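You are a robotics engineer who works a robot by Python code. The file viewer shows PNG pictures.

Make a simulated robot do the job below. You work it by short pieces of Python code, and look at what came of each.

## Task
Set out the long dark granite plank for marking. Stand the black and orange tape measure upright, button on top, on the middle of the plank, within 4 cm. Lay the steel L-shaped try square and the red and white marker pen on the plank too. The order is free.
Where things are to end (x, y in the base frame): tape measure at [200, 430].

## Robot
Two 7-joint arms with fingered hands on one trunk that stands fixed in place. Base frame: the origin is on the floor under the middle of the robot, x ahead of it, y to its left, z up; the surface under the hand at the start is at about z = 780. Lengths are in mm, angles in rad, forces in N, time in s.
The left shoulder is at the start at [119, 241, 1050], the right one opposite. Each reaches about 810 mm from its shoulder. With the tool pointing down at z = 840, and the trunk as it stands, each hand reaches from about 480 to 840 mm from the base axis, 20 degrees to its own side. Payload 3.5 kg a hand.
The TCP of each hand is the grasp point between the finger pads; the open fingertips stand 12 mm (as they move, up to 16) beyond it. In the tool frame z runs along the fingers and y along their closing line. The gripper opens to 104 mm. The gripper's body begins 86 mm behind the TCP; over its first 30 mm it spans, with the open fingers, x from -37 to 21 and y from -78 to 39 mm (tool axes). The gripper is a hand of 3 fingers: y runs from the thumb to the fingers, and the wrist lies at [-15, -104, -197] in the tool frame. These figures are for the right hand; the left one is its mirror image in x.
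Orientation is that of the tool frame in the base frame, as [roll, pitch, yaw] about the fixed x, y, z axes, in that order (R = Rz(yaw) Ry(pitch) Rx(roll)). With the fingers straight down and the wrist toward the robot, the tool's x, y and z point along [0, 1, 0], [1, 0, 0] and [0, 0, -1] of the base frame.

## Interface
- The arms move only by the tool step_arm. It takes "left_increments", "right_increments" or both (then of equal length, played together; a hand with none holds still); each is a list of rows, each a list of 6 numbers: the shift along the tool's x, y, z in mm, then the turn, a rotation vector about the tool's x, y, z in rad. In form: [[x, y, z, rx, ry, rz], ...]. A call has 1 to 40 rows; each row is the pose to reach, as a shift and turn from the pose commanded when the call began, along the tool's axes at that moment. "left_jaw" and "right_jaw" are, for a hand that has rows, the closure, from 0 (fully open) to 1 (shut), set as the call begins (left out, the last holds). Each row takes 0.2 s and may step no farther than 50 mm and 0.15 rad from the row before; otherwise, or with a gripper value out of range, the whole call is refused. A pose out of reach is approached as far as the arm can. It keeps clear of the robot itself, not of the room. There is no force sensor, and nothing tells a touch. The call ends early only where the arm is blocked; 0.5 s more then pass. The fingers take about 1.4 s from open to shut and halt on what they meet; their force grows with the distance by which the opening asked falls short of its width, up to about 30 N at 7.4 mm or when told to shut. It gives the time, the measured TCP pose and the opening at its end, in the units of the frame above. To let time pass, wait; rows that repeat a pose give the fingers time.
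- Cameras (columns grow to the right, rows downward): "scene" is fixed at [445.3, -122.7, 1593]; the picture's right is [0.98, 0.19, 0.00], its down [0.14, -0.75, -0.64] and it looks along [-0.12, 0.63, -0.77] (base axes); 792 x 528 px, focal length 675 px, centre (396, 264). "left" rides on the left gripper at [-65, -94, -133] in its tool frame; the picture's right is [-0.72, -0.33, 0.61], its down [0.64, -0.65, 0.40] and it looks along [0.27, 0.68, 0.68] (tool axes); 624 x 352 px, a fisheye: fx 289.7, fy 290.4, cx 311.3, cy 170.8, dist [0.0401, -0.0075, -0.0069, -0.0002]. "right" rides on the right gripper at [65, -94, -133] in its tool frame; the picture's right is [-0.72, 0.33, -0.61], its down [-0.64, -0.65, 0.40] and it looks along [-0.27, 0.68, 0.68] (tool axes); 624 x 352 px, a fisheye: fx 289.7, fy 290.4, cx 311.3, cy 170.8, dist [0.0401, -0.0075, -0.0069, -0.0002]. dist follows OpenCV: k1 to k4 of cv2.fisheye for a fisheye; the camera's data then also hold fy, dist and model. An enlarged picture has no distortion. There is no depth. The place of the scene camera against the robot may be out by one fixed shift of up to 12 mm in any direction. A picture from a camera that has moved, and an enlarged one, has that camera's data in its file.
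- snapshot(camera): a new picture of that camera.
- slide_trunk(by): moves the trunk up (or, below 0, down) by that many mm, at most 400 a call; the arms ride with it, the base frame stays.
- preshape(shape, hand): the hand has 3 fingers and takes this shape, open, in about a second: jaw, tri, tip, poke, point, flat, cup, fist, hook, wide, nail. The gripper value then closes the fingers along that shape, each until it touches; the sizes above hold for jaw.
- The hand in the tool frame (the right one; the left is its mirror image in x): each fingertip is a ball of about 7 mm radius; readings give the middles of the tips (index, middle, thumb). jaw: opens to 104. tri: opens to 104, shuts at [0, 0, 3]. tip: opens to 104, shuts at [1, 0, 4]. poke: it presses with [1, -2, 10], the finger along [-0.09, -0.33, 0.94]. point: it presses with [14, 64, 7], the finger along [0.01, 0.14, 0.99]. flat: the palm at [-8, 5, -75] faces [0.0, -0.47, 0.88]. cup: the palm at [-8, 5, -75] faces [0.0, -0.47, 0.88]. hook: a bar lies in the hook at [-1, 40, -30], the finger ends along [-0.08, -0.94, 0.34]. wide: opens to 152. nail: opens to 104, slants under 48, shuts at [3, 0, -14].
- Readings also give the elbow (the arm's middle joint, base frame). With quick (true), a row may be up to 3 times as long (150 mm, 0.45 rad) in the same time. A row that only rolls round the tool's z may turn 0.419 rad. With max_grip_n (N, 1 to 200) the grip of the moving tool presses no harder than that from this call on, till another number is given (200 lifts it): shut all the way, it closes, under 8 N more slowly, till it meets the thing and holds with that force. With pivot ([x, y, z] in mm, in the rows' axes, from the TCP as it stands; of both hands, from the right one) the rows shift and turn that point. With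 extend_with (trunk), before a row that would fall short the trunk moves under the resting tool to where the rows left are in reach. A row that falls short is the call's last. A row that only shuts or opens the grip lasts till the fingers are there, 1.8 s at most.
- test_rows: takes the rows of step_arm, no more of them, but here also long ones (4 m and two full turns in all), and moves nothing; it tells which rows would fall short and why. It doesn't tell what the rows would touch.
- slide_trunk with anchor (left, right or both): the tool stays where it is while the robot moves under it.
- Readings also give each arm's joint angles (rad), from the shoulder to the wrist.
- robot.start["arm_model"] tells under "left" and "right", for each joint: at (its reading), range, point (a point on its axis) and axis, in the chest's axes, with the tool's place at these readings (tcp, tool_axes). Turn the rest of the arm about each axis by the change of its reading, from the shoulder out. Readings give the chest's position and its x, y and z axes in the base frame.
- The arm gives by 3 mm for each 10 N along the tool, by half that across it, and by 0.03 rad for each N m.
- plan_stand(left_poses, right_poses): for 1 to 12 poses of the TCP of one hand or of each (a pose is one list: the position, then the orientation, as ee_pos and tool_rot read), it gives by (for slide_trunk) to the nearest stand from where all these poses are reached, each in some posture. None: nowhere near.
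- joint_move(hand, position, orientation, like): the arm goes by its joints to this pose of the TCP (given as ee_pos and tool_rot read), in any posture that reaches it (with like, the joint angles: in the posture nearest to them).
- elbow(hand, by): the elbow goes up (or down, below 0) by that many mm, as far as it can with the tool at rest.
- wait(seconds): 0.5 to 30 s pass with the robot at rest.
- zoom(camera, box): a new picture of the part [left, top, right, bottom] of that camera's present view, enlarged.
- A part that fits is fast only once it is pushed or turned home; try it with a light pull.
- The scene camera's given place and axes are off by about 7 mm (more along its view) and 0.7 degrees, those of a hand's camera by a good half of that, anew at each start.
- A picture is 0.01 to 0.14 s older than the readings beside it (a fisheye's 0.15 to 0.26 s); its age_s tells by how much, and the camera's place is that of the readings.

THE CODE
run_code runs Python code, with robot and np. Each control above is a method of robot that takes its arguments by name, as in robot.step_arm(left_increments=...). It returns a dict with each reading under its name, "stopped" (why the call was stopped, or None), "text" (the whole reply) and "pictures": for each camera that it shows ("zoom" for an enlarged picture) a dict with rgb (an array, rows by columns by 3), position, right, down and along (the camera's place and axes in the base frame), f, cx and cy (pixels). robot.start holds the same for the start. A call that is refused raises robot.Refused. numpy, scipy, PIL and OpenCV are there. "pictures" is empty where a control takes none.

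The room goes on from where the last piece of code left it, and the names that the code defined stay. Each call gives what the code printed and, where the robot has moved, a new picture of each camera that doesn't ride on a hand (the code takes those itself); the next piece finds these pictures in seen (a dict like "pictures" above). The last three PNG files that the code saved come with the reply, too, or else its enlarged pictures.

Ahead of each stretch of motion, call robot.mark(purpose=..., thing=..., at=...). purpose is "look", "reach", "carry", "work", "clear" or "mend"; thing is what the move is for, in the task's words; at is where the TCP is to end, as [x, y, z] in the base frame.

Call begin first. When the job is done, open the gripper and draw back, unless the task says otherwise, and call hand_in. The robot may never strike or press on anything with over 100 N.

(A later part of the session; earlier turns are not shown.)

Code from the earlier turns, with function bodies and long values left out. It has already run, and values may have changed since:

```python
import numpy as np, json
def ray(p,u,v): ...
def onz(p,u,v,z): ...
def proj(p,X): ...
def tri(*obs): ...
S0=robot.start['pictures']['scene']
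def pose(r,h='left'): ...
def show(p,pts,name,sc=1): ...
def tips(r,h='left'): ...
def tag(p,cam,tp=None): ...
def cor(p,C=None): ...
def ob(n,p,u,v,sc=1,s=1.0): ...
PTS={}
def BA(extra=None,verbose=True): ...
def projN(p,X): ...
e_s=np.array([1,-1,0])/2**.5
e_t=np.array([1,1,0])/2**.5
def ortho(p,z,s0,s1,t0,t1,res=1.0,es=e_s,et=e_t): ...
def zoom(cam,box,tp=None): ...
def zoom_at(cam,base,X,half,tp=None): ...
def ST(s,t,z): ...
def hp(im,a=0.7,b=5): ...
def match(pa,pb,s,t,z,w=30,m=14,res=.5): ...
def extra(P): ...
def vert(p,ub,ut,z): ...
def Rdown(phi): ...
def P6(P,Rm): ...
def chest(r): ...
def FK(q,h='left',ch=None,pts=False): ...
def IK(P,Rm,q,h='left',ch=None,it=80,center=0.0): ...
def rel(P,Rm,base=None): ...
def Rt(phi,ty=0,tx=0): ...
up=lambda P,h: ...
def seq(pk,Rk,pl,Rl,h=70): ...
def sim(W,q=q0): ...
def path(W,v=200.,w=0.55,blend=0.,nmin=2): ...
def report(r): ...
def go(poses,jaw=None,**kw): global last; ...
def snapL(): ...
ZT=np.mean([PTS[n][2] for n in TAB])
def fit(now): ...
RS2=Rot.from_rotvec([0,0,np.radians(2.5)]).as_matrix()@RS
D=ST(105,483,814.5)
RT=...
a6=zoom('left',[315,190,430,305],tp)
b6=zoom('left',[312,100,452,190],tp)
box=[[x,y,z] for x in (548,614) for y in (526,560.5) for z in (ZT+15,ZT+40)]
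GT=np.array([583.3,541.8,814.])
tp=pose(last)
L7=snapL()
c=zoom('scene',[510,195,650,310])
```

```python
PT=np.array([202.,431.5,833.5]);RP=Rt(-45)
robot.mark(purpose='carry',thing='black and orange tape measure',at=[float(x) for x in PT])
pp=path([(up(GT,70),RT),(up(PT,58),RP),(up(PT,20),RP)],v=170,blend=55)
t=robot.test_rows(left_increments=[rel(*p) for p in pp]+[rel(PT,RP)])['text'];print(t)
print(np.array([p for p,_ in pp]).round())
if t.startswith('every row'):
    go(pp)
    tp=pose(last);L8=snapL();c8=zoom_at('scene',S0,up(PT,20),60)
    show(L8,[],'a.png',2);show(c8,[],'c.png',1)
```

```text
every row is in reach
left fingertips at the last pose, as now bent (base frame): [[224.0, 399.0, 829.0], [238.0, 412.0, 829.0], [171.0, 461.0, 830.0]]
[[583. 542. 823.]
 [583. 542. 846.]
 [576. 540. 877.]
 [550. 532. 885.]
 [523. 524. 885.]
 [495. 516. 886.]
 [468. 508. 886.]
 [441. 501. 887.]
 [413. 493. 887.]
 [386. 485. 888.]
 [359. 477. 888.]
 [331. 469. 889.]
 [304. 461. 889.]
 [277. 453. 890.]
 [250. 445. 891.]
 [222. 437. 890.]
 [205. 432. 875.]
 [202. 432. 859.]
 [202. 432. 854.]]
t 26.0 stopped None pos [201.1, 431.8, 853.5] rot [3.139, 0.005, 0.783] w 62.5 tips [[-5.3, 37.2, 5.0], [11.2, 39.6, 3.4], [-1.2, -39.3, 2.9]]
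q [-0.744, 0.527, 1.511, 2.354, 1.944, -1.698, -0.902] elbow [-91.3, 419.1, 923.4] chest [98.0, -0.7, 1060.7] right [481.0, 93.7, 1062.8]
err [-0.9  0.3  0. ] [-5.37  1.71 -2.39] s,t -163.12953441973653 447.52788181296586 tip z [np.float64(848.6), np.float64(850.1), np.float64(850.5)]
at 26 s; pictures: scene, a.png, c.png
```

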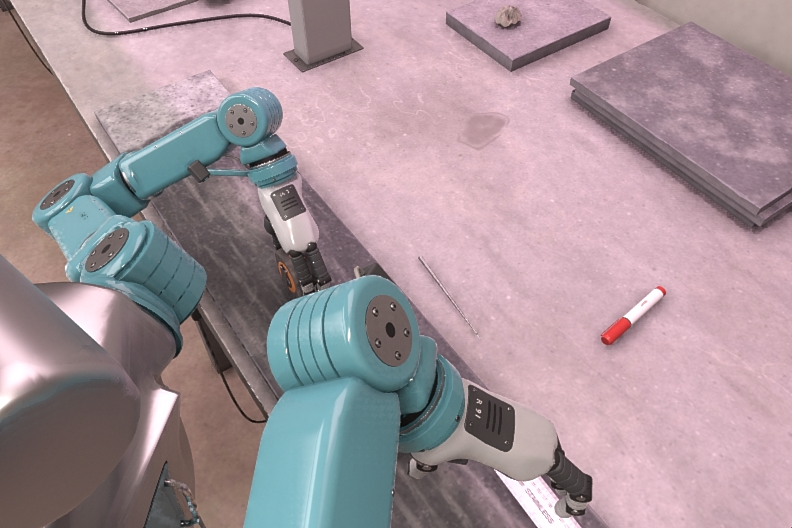

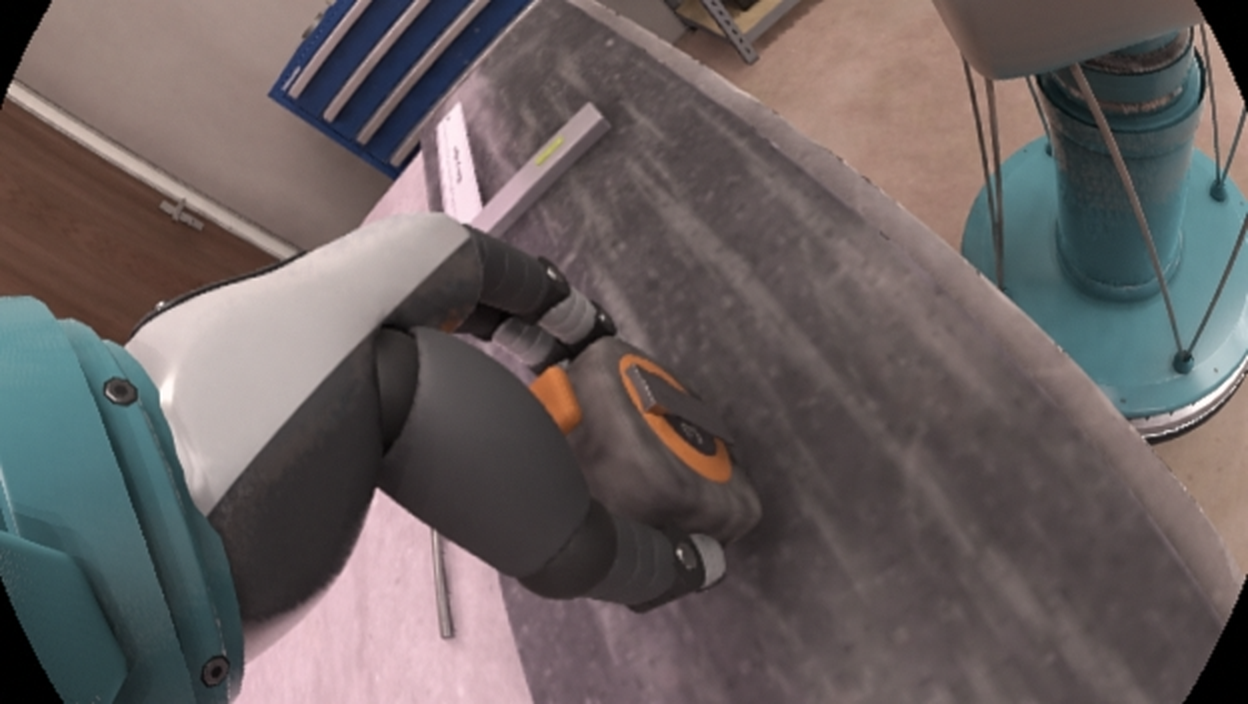

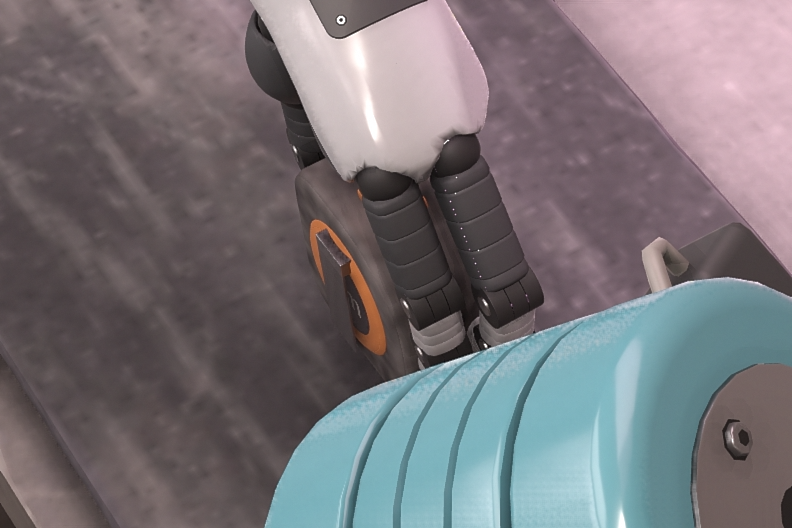

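```python
PT=np.array([202.,431.5,832.8])
go(path([(PT,RP)],v=45))
if not last['stopped'] and pose(last)[0][2]<834.5:
    robot.mark(purpose='clear',thing='black and orange tape measure',at=[float(x) for x in up(PT,75)])
    go([(PT,RP)],jaw=0.1)
tp=pose(last);L9=snapL();c9=zoom_at('scene',S0,PT,60)
show(L9,[],'a.png',2);show(c9,[],'c.png',1)
```

```text
t 27.3 stopped None pos [200.7, 431.3, 833.3] rot [3.139, 0.003, 0.783] w 62.5 tips [[-5.3, 37.2, 5.0], [11.2, 39.6, 3.4], [-1.2, -39.3, 2.9]]
q [-0.73, 0.492, 1.438, 2.349, 1.88, -1.677, -0.951] elbow [-95.5, 407.6, 916.8] chest [98.2, -0.9, 1060.7] right [481.2, 93.5, 1062.7]
err [-1.3 -0.2  0.5] [-3.95  0.29 -2.39] s,t -163.05882374161786 446.891485709898 tip z [np.float64(828.4), np.float64(830.0), np.float64(830.3)]
t 28.6 stopped None pos [200.6, 431.5, 832.5] rot [3.139, 0.005, 0.783] w 94.7 tips [[-7.0, 53.9, 4.3], [11.6, 53.1, 4.4], [0.3, -55.3, 3.1]]
q [-0.73, 0.49, 1.436, 2.349, 1.878, -1.677, -0.953] elbow [-95.5, 407.6, 916.8] chest [98.3, -0.8, 1060.7] right [481.3, 93.6, 1062.6]
err [-1.4  0.  -0.3] [-5.37  1.71 -2.39] s,t -163.2709557759738 446.96219638801665 tip z [np.float64(828.4), np.float64(828.2), np.float64(829.3)]
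at 29 s; pictures: scene, a.png, c.png
```

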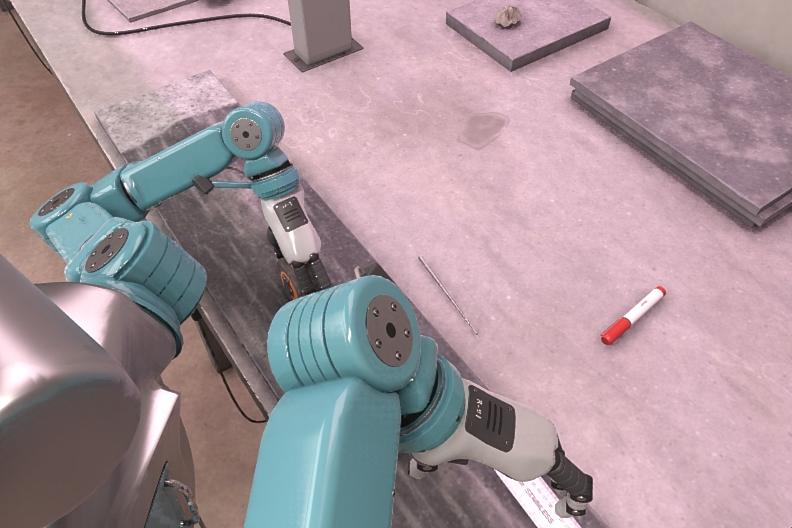

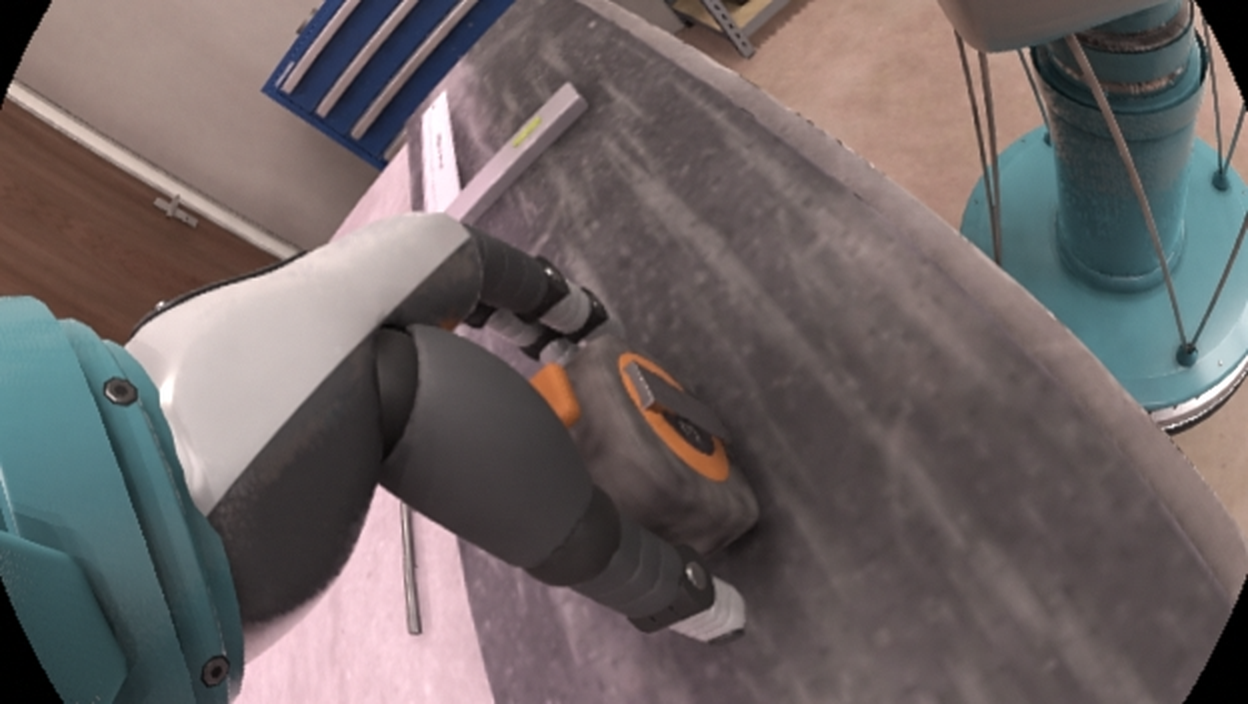

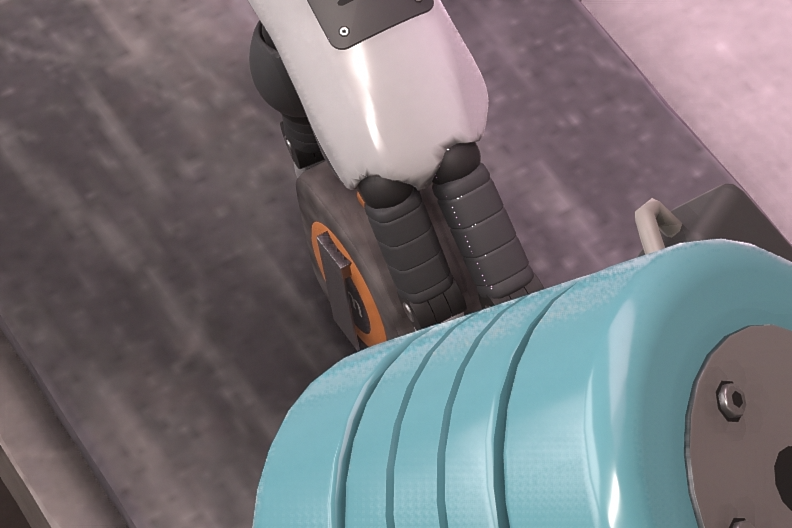

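```python
cb=cor(b6)
def cyl(p,ua,ub,z):
    o,d1=ray(p,*ua);_,d2=ray(p,*ub);d=(d1+d2);d/=np.linalg.norm(d);X=o+d*(z-o[2])/d[2]
    return X,2*np.linalg.norm(X-o)*np.sin(np.arccos(d1@d2)/2)
for ua,ub in [((135,656),(158,772)),((650,544),(678,683)),((1045,457),(1075,610))]:
    print(cyl(cb,np.array(ua)/2,np.array(ub)/2,ZT+8.7))
print(onz(cb,1108/2,531/2,ZT+9),PTS['cap'])
capX=np.array([638.6,437.8]);tail=np.array([722.5,545.2]);ax=(tail-capX)/np.linalg.norm(tail-capX);phi=np.degrees(np.arctan2(ax[1],ax[0]))-90;print(phi)
GP=np.array([*(capX+ax*65),794.])
for ty in (0,3,5,7,10):
    Rk=Rt(phi,ty);Rl=Rt(-45,ty);PP=ST(-330,455,814)
    W=[(up(PT,80),RP),(up(GP,90),Rk),(up(GP,45),Rk),(GP,Rk),(up(GP,70),Rk),(up(PP,70),Rl),(PP,Rl),(up(PP,120),Rl)]
    print(ty,robot.test_rows(left_increments=[rel(*w) for w in W])['text'])
    print(IK(GP,Rk,[-1.13,2.23,0.93,0.84,2.53,-0.77,-1.18],ch=chest(last))[:2])
```

```text
(array([716.33, 537.44, 789.38]), np.float64(16.648206628313957))
(array([669.11, 476.69, 789.38]), np.float64(17.05479568103314))
(array([641.63, 440.71, 789.38]), np.float64(16.881964187942245))
[637.78 437.43 789.68] [638.41 438.02 789.28]
-37.99666187244201
0 left hand would fall short: row 2, 3, 4, 5 (row 2: joint 1 at its end (1 is at the shoulder); short by 4.0 mm and 0.0 rad; another posture of the arm reaches the last pose; with extend_with the robot looks for a place from which the rows are in reach)
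left fingertips at the last pose, as now bent (base frame): [[121.0, 512.0, 929.0], [133.0, 525.0, 929.0], [49.0, 594.0, 930.0]]
(array([-1.13,  2.32,  0.75,  0.68,  2.84, -0.92, -1.26]), np.float64(16.87265985356817))
3 left hand would fall short: row 4 (row 4: joint 1, 5 at its end (1 is at the shoulder); short by 22.0 mm and 0.0 rad; another posture of the arm reaches the last pose; with extend_with the robot looks for a place from which the rows are in reach)
left fingertips at the last pose, as now bent (base frame): [[122.0, 513.0, 929.0], [133.0, 525.0, 930.0], [49.0, 594.0, 930.0]]
(array([-1.13,  2.32,  0.74,  0.69,  2.84, -0.88, -1.29]), np.float64(10.55714050438908))
5 every row is in reach
left fingertips at the last pose, as now bent (base frame): [[122.0, 513.0, 929.0], [133.0, 525.0, 930.0], [49.0, 594.0, 930.0]]
(array([-1.13,  2.32,  0.74,  0.7 ,  2.84, -0.86, -1.3 ]), np.float64(6.363915710521711))
7 every row is in reach
left fingertips at the last pose, as now bent (base frame): [[122.0, 513.0, 929.0], [133.0, 526.0, 931.0], [49.0, 594.0, 930.0]]
(array([-1.13,  2.32,  0.73,  0.7 ,  2.84, -0.83, -1.32]), np.float64(2.1889536705590125))
10 every row is in reach
left fingertips at the last pose, as now bent (base frame): [[122.0, 513.0, 928.0], [133.0, 526.0, 931.0], [49.0, 594.0, 930.0]]
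(array([-1.13,  2.27,  0.82,  0.79,  2.69, -0.76, -1.27]), np.float64(0.0038153440291906057))
at 29 s; pictures: scene
```

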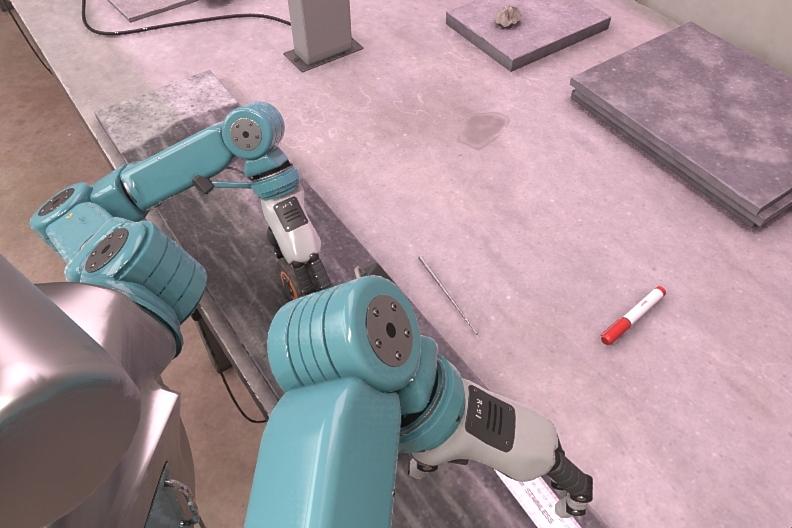

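```python
RK=Rt(phi,9);GP=np.array([*(capX+ax*65),794.])
go(path([(up(PT,72),RP)],v=170))
robot.mark(purpose='reach',thing='red and white marker pen',at=[float(x) for x in GP])
pp=path([(up(GP,85),RK),(up(GP,38),RK)],v=200,blend=50)
t=robot.test_rows(left_increments=[rel(*p) for p in pp]+[rel(GP,RK)])['text'];print(t)
if t.startswith('every row'):
    go(pp,jaw=0.6)
    tp=pose(last);L10=snapL();a10=zoom('left',[290,130,470,310],tp);c10=zoom('scene',[570,240,710,360])
    show(L10,[],'a.png',2);show(cor(a10),[[*(capX+ax*k),ZT+8.6] for k in (0,51,65,136)],'b.png',1);show(c10,[],'c.png',1)
```

```text
t 30.1 stopped None pos [200.6, 431.9, 904.0] rot [3.141, 0.005, 0.783] w 95.0 tips [[-7.0, 53.9, 4.3], [11.6, 54.4, 3.3], [0.3, -55.3, 3.1]]
q [-0.768, 0.63, 1.688, 2.337, 2.089, -1.754, -0.778] elbow [-80.1, 442.8, 943.1] chest [98.3, -0.8, 1060.6] right [481.3, 93.6, 1062.6]
err [-1.4  0.4 -0.8] [-3.95  3.12 -2.4 ] s,t -163.5537984884484 447.2450391004913 tip z [np.float64(899.8), np.float64(900.7), np.float64(900.9)]
every row is in reach
left fingertips at the last pose, as now bent (base frame): [[717.0, 451.0, 789.0], [727.0, 464.0, 791.0], [635.0, 523.0, 790.0]]
t 33.7 stopped None pos [677.5, 488.2, 833.4] rot [-3.14, -0.159, 0.906] w 40.6 tips [[-6.5, 28.0, 3.7], [10.6, 28.5, 3.6], [0.1, -28.0, 3.4]]
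q [-1.148, 2.213, 1.117, 0.806, 2.353, -0.89, -1.096] elbow [317.7, 465.7, 1069.6] chest [99.2, -0.1, 1060.1] right [481.3, 93.6, 1062.6]
err [-1.12 -0.82  1.4 ] [ 2.48  0.06 -1.38] s,t 133.85531367861344 824.2743748291583 tip z [np.float64(828.7), np.float64(831.5), np.float64(830.1)]
at 34 s; pictures: scene, a.png, b.png, c.png
```

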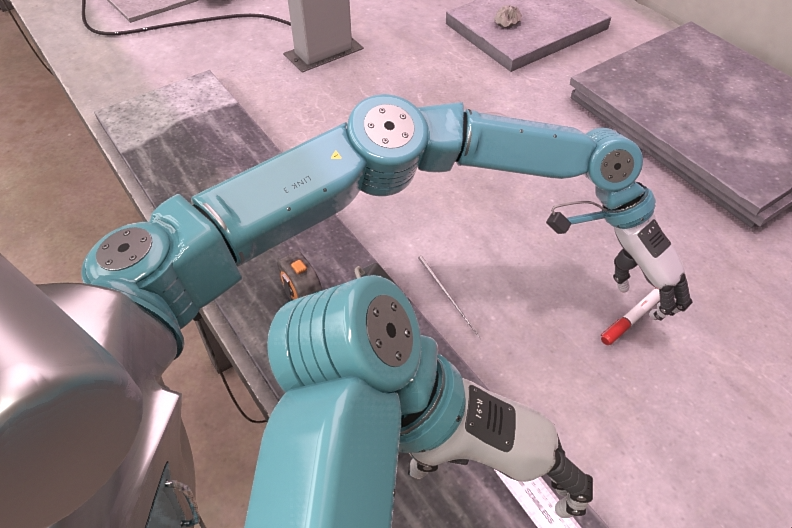

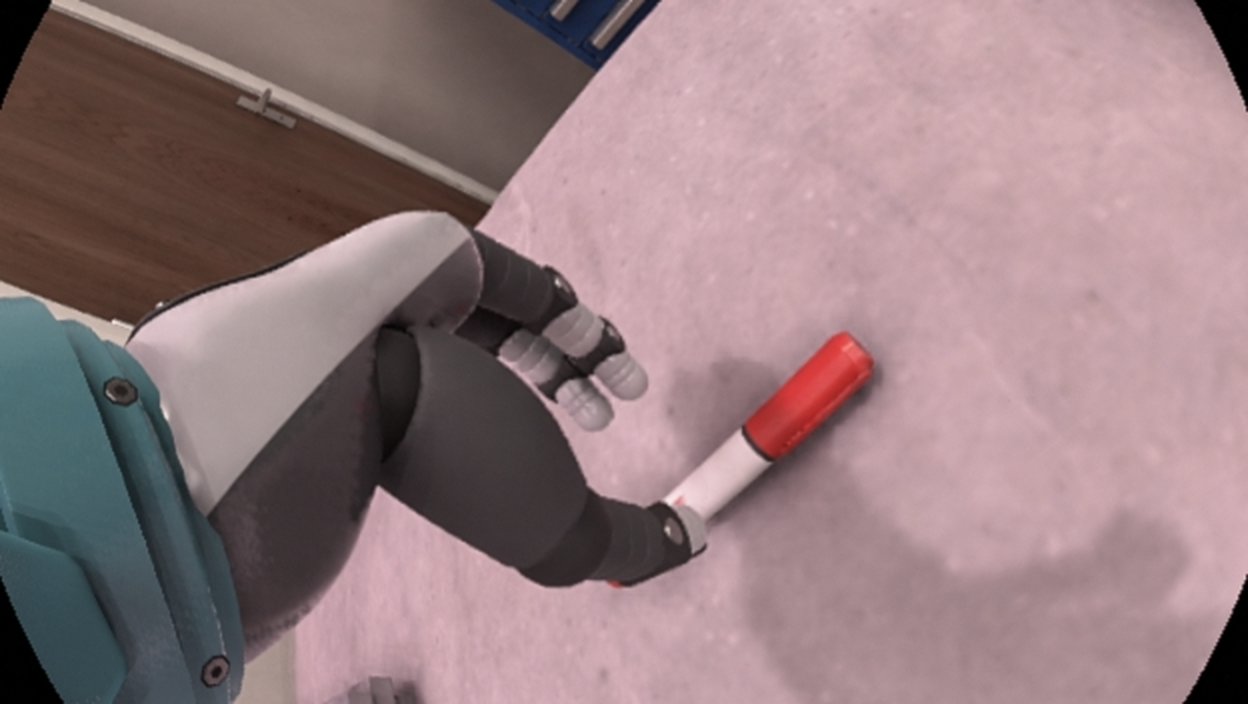

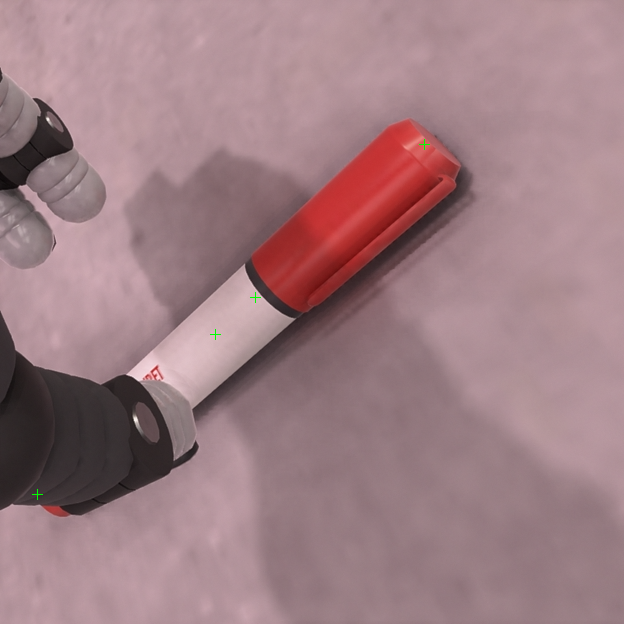

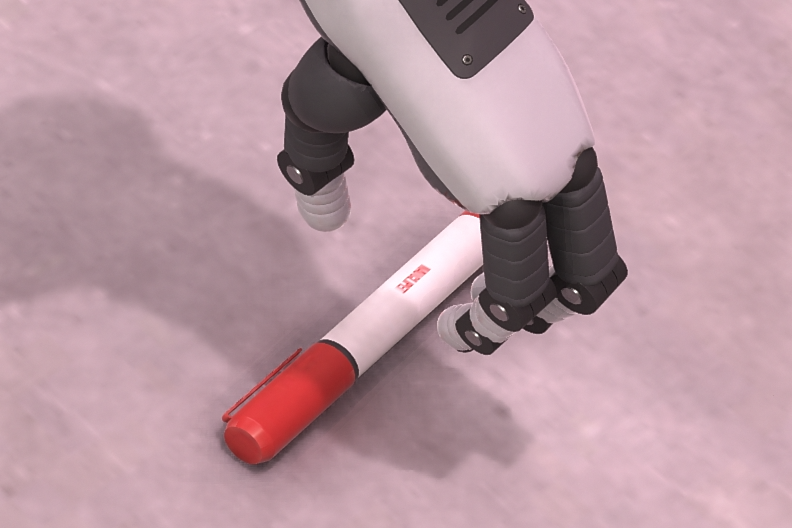

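```python
print(tri((cor(a10),273,290),(cor(c10),338.5,359)))
GP=np.array([*(capX+ax*65.5),793.4])
go(path([(GP,RK)],v=80))
zt=min(x[2] for x in tips(last));print('lowest tip',zt)
if not last['stopped'] and 788.6<zt<790.3:
    go([(GP,RK)],jaw=1.0,max_grip_n=9)
tp=pose(last);a11=zoom('left',[270,150,420,300],tp);c11=zoom('scene',[585,265,695,355])
show(a11,[],'b.png',2);show(c11,[],'c.png',1)
```

```text
(array([667.76, 476.02, 789.37]), [1.7, 1.7])
t 35.2 stopped None pos [678.3, 489.8, 792.7] rot [3.141, -0.16, 0.906] w 40.7 tips [[-6.5, 28.0, 3.7], [10.6, 28.5, 3.6], [0.1, -28.0, 3.4]]
q [-1.18, 2.278, 0.901, 0.742, 2.648, -0.798, -1.26] elbow [331.5, 454.2, 1062.6] chest [96.1, -1.0, 1062.1] right [481.1, 93.4, 1062.8]
err [-0.62  0.38 -0.7 ] [ 1.94 -2.26 -1.72] s,t 133.28962825366415 825.971431104006 tip z [np.float64(788.0), np.float64(790.9), np.float64(789.3)]
lowest tip 788.028073695266
at 35 s; pictures: scene, b.png, c.png
```

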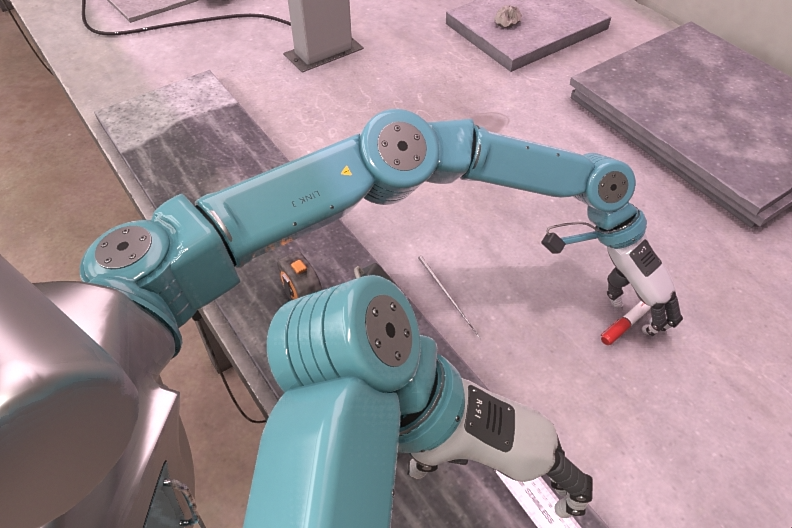

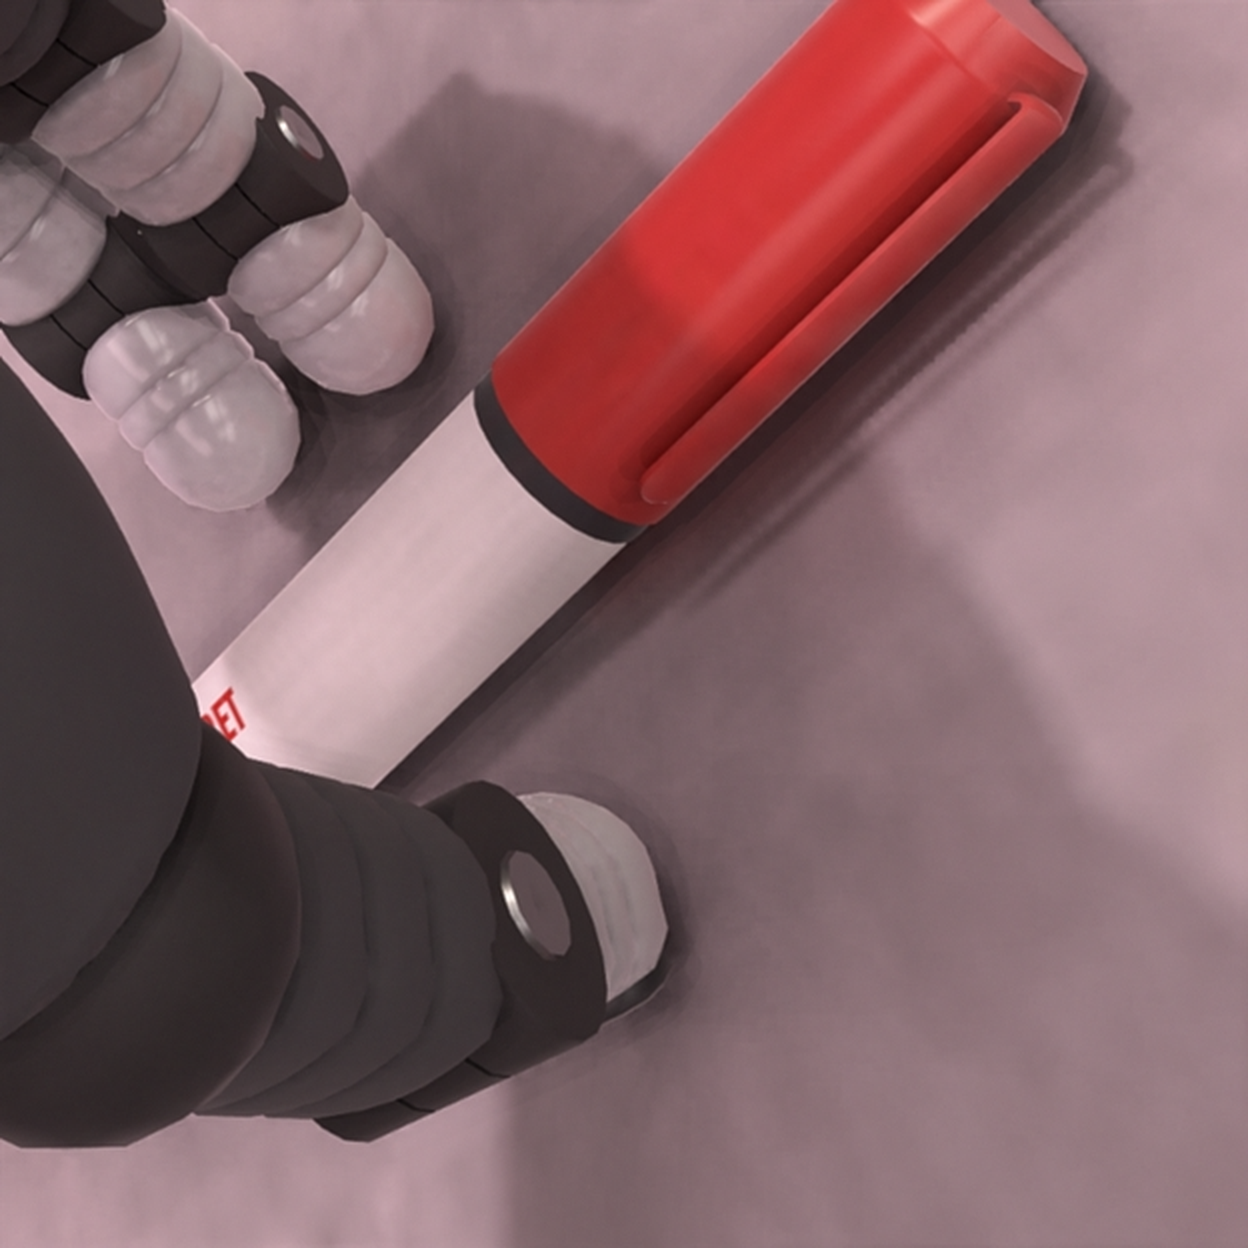

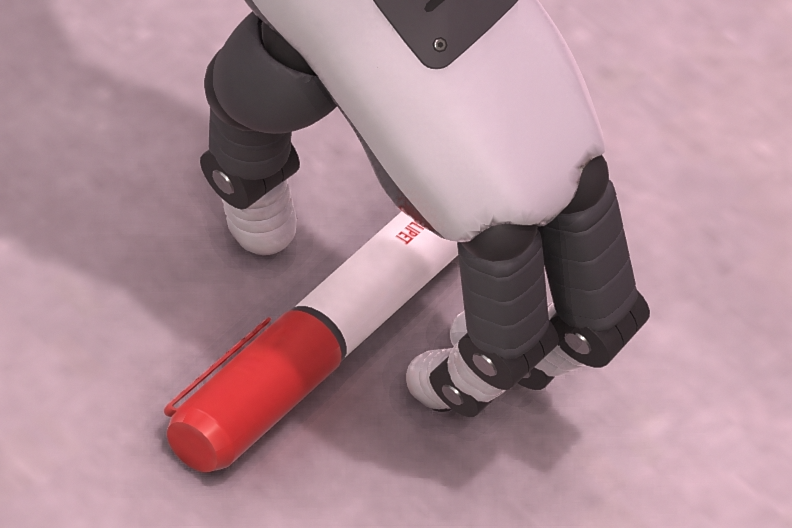

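```python
GP=np.array([*(capX+ax*65.5),794.6])
go([(GP,RK)]*4,jaw=1.0,max_grip_n=9)
tp=pose(last);a11=zoom('left',[270,150,420,300],tp);c11=zoom('scene',[585,265,695,355])
show(a11,[],'b.png',1);show(c11,[],'c.png',1)
```

```text
t 36.4 stopped None pos [679.7, 490.3, 795.3] rot [3.141, -0.159, 0.906] w 9.9 tips [[-6.0, 14.0, 4.7], [10.6, 13.1, 5.2], [0.0, -15.3, 4.0]]
q [-1.175, 2.278, 0.899, 0.744, 2.644, -0.799, -1.255] elbow [329.8, 451.2, 1063.4] chest [96.2, -0.9, 1062.0] right [481.2, 93.5, 1062.7]
err [0.78 0.88 0.7 ] [ 1.15 -1.64 -1.72] s,t 133.9260243567321 827.3149339882606 tip z [np.float64(789.7), np.float64(791.9), np.float64(791.3)]
at 36 s; pictures: scene, b.png, c.png
```

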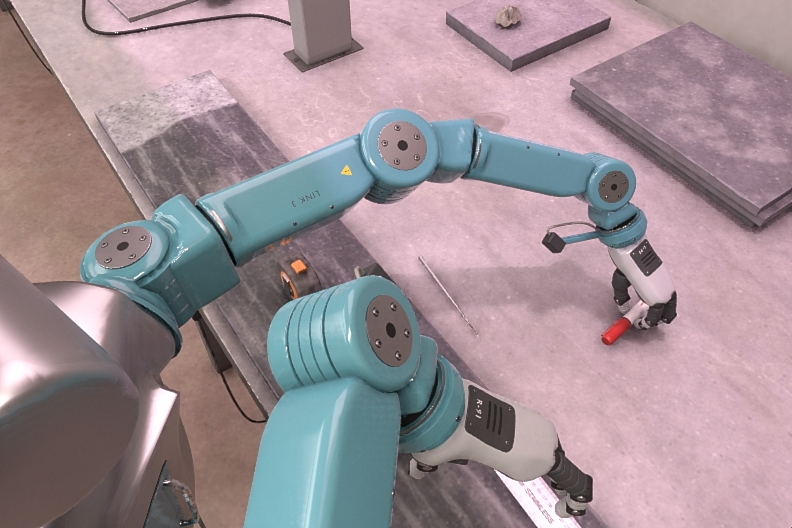

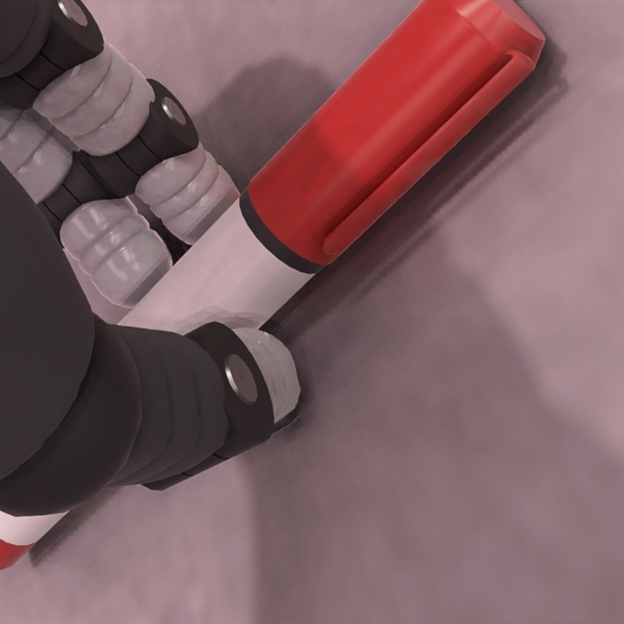

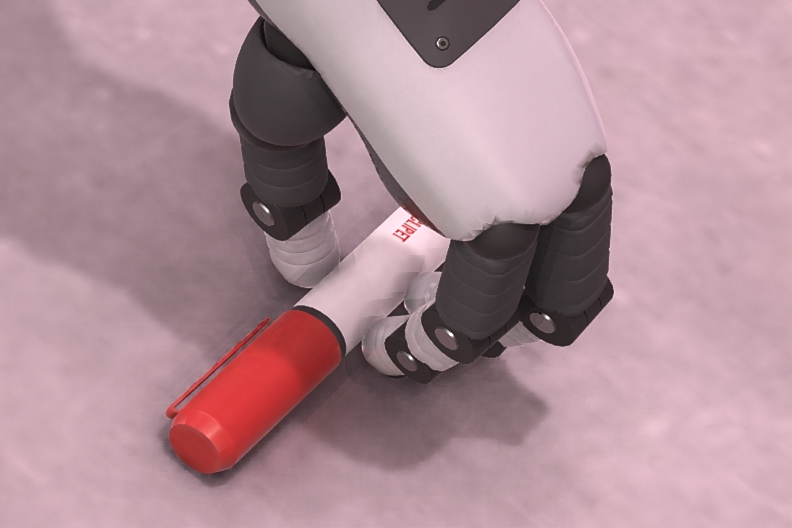

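```python
PP=ST(-335,455,815.5);RL=Rt(-45,9)
robot.mark(purpose='carry',thing='red and white marker pen',at=[float(x) for x in PP])
go(path([(up(GP,50),RK)],v=60))
tp=pose(last);a12=zoom('left',[270,150,420,300],tp);c12=zoom('scene',[585,245,705,345])
show(a12,[],'b.png',1);show(c12,[],'c.png',1)
```

```text
t 38.1 stopped None pos [676.2, 488.7, 844.1] rot [3.141, -0.159, 0.906] w 12.7 tips [[-5.3, 13.4, 3.8], [10.7, 12.7, 3.7], [-1.5, -13.7, 2.4]]
q [-1.025, 2.248, 0.852, 0.82, 2.567, -0.85, -1.159] elbow [319.7, 462.3, 1092.6] chest [96.2, -0.8, 1062.0] right [481.2, 93.5, 1062.6]
err [-2.72 -0.72 -0.5 ] [ 1.15 -1.64 -1.72] s,t 132.58252147247768 823.7086894042092 tip z [np.float64(839.5), np.float64(842.1), np.float64(841.5)]
at 38 s; pictures: scene, b.png, c.png
```

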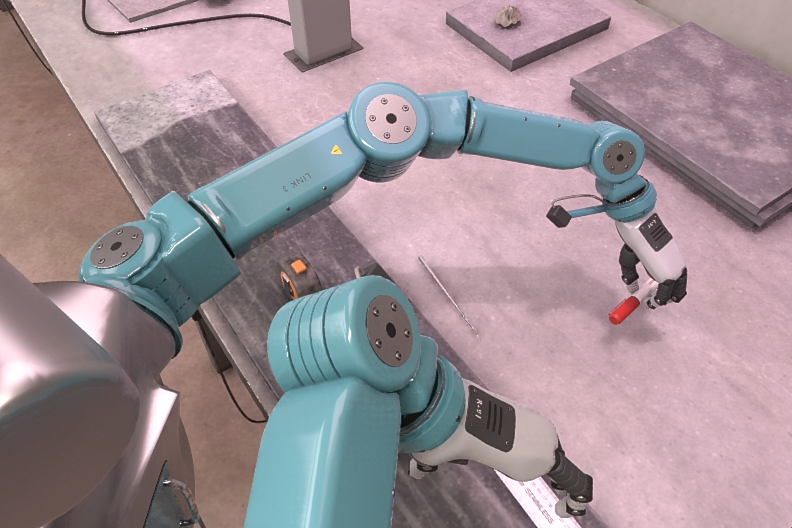

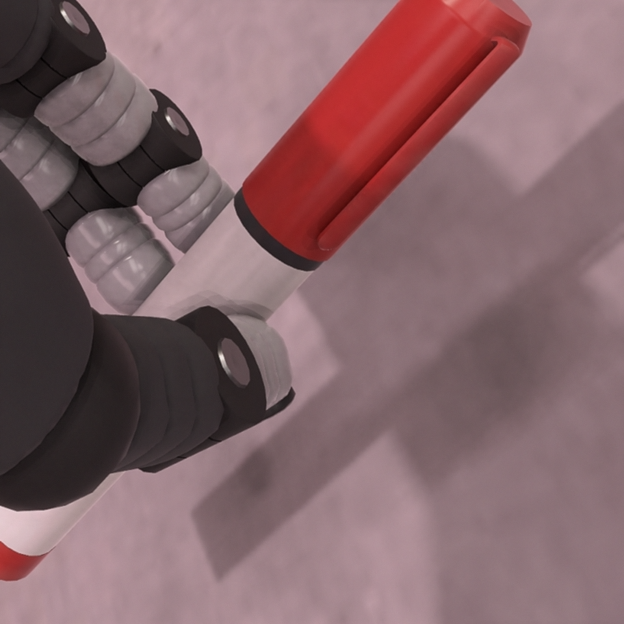

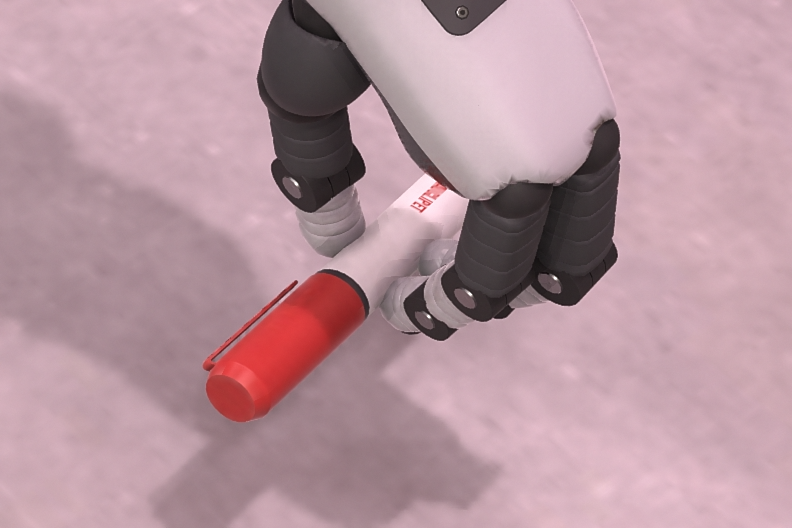

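```python
pp=path([(ST(90,795,885),RK),(ST(-270,595,885),RL),(ST(-332,465,870),RL),(up(PP,20),RL)],v=180,blend=60)
t=robot.test_rows(left_increments=[rel(*p) for p in pp]+[rel(PP,RL),rel(up(PP,120),RL)])['text'];print(t)
print(np.array([[p@e_s,p@e_t,p[2]] for p,_ in pp]).round())
if t.startswith('every row'):
    go(pp)
    tp=pose(last);L13=snapL();a13=zoom('left',[270,150,420,300],tp);c13=zoom_at('scene',S0,up(PP,30),50)
    show(L13,[],'a.png',2);show(a13,[],'b.png',1);show(c13,[],'c.png',1)
```

```text
every row is in reach
left fingertips at the last pose, as now bent (base frame): [[89.0, 546.0, 930.0], [101.0, 558.0, 933.0], [74.0, 568.0, 932.0]]
[[ 128.  822.  851.]
 [ 112.  810.  865.]
 [  86.  793.  881.]
 [  56.  776.  885.]
 [  25.  759.  885.]
 [  -5.  742.  885.]
 [ -36.  725.  885.]
 [ -67.  708.  885.]
 [ -97.  691.  885.]
 [-128.  674.  885.]
 [-158.  657.  885.]
 [-189.  640.  885.]
 [-219.  623.  885.]
 [-250.  605.  885.]
 [-274.  581.  883.]
 [-291.  550.  880.]
 [-306.  519.  876.]
 [-321.  487.  871.]
 [-331.  465.  856.]
 [-334.  457.  841.]
 [-335.  455.  836.]]
t 42.7 stopped None pos [82.1, 559.0, 834.0] rot [3.142, -0.158, 0.791] w 12.2 tips [[-5.3, 13.4, 3.8], [10.7, 12.7, 3.7], [-1.5, -13.7, 2.4]]
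q [-0.853, 0.403, 1.663, 1.829, 1.916, -1.843, -1.606] elbow [-124.7, 385.9, 945.6] chest [95.9, -0.6, 1062.2] right [481.0, 93.6, 1062.7]
err [-2.75  0.39 -1.5 ] [ 0.94 -0.36  5.67] s,t -337.21922394786446 453.3261574186956 tip z [np.float64(829.4), np.float64(832.0), np.float64(831.4)]
at 43 s; pictures: scene, a.png, b.png, c.png
```

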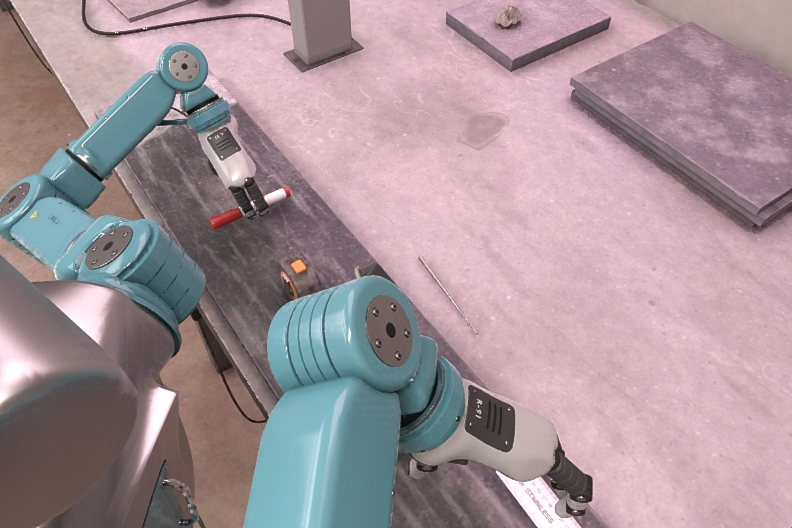

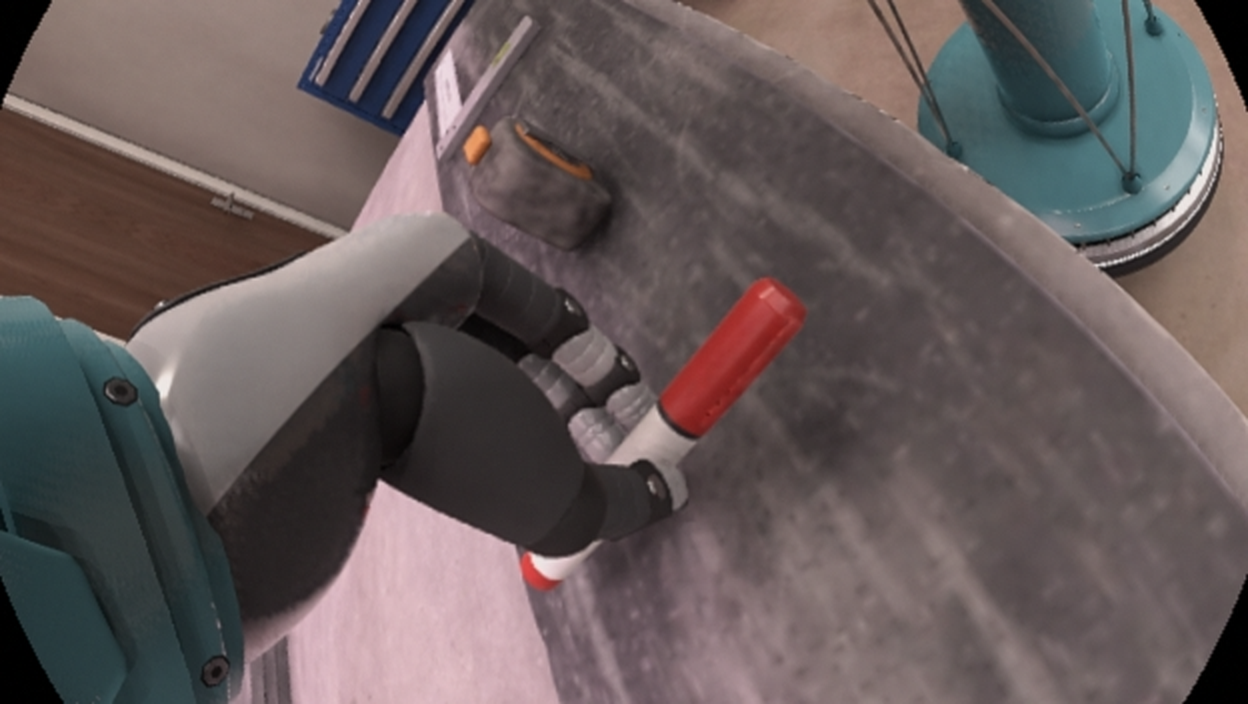

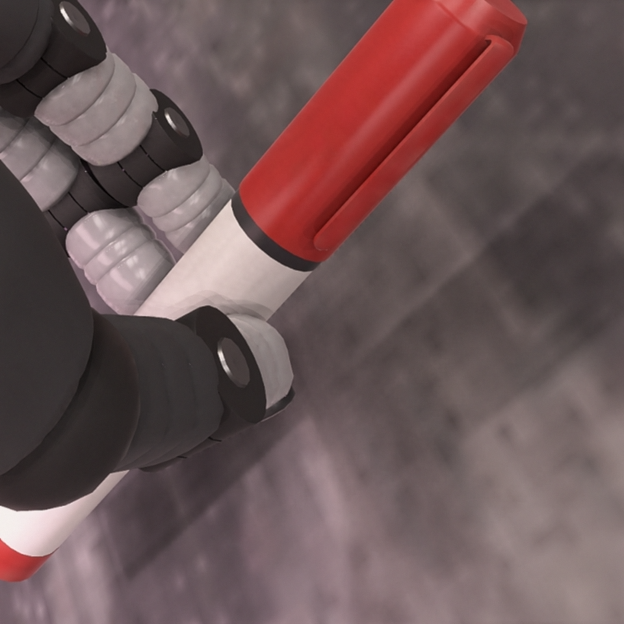

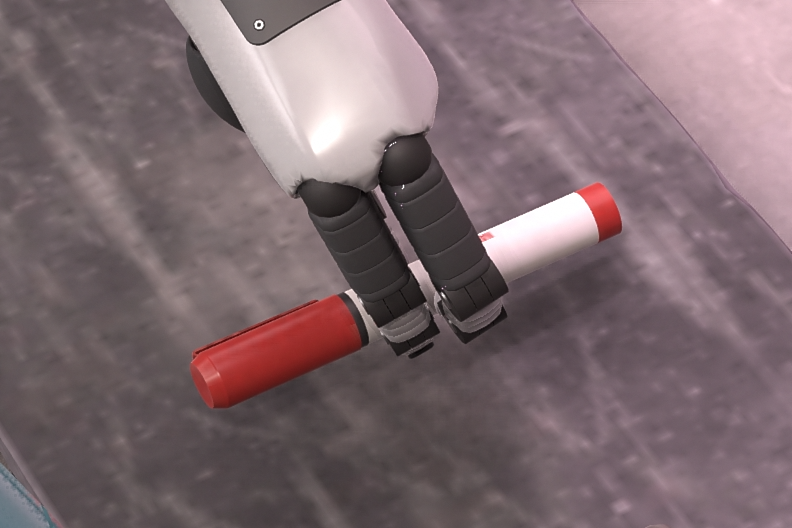

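```python
PP=ST(-335,455,815.6)
go(path([(PP,RL)],v=40))
if not last['stopped'] and pose(last)[0][2]<816.2:
    robot.mark(purpose='clear',thing='red and white marker pen',at=[float(x) for x in up(PP,150)])
    go([(PP,RL)],jaw=0.58)
tp=pose(last);a14=zoom('left',[270,150,420,300],tp);c14=zoom_at('scene',S0,up(PP,20),50)
show(a14,[],'b.png',1);show(c14,[],'c.png',1)
```

```text
t 44.0 stopped None pos [82.7, 557.2, 814.9] rot [-3.141, -0.156, 0.788] w 12.2 tips [[-5.3, 13.4, 3.8], [10.7, 12.7, 3.7], [-1.5, -13.7, 2.4]]
q [-0.826, 0.382, 1.613, 1.826, 1.874, -1.822, -1.641] elbow [-124.4, 379.8, 938.9] chest [96.2, -0.6, 1062.2] right [481.2, 93.5, 1062.6]
err [-2.15 -1.41 -0.7 ] [-0.35  1.18  2.69] s,t -335.5221676730168 452.47762928127173 tip z [np.float64(810.3), np.float64(812.9), np.float64(812.3)]
t 45.5 stopped None pos [82.8, 557.2, 815.0] rot [-3.14, -0.157, 0.788] w 41.1 tips [[-5.7, 27.9, 4.0], [10.7, 29.0, 4.0], [0.1, -29.7, 2.3]]
q [-0.826, 0.382, 1.614, 1.826, 1.874, -1.822, -1.641] elbow [-124.4, 379.8, 938.9] chest [96.2, -0.6, 1062.2] right [481.3, 93.6, 1062.6]
err [-2.05 -1.41 -0.6 ] [1.05 1.17 2.85] s,t -335.45145699489814 452.54833995939043 tip z [np.float64(810.1), np.float64(812.7), np.float64(812.8)]
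at 46 s; pictures: scene, b.png, c.png
```

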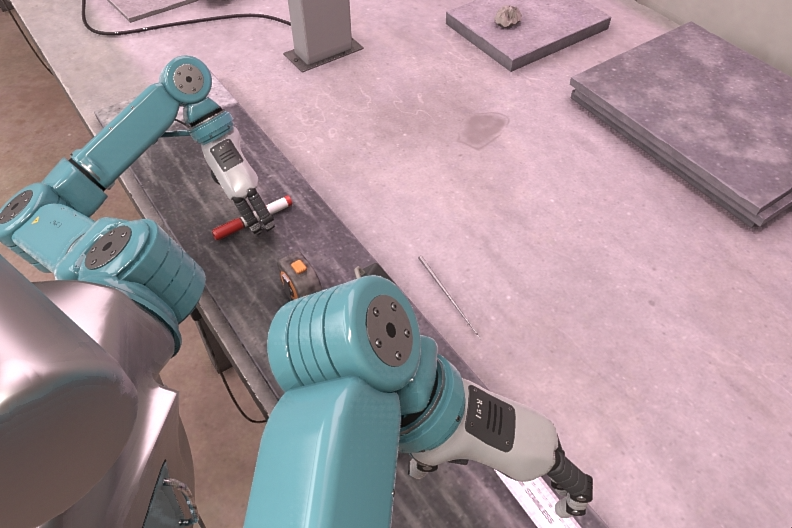

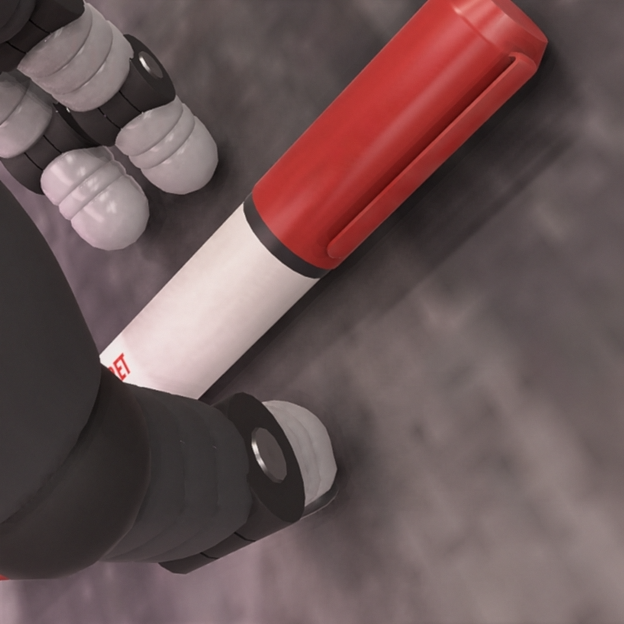

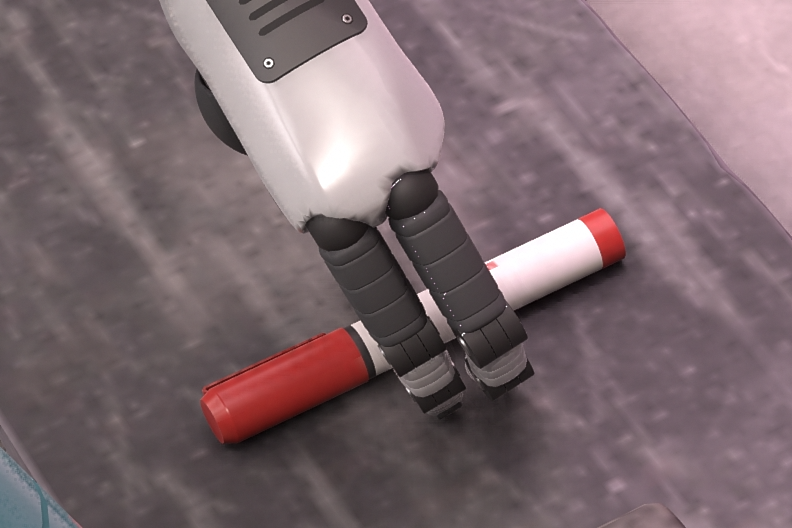

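```python
pp=path([(up(PP,160),RL)],v=170)
t=robot.test_rows(left_increments=[rel(*p) for p in pp])['text'];print(t)
if t.startswith('every row'):
    go(pp,jaw=0.0)
tp=pose(last);L15=snapL();R15=tag(robot.snapshot(camera='right')['pictures']['right'],'right',pose(last,'right'))
c15=zoom('scene',[190,170,370,320]);a15=zoom_at('left',L15,[200,430,840],45,tp)
show(L15,[],'a.png',2);show(a15,[],'b.png',1);show(c15,[],'c.png',1)
```

```text
every row is in reach
left fingertips at the last pose, as now bent (base frame): [[100.0, 535.0, 970.0], [113.0, 546.0, 973.0], [64.0, 579.0, 972.0]]
t 47.3 stopped None pos [81.9, 557.9, 972.6] rot [-3.14, -0.155, 0.788] w 98.0 tips [[-6.2, 58.0, 2.4], [11.1, 58.5, 3.9], [0.0, -60.3, 0.8]]
q [-1.077, 0.548, 2.023, 1.768, 2.199, -1.974, -1.374] elbow [-125.3, 420.6, 1017.1] chest [96.3, -0.4, 1065.8] right [481.3, 93.6, 1062.6]
err [-2.95 -0.71 -3.  ] [-0.36  2.58  2.85] s,t -336.58282784479655 452.40691860315303 tip z [np.float64(969.2), np.float64(970.4), np.float64(971.9)]
at 47 s; pictures: scene, a.png, b.png, c.png
```

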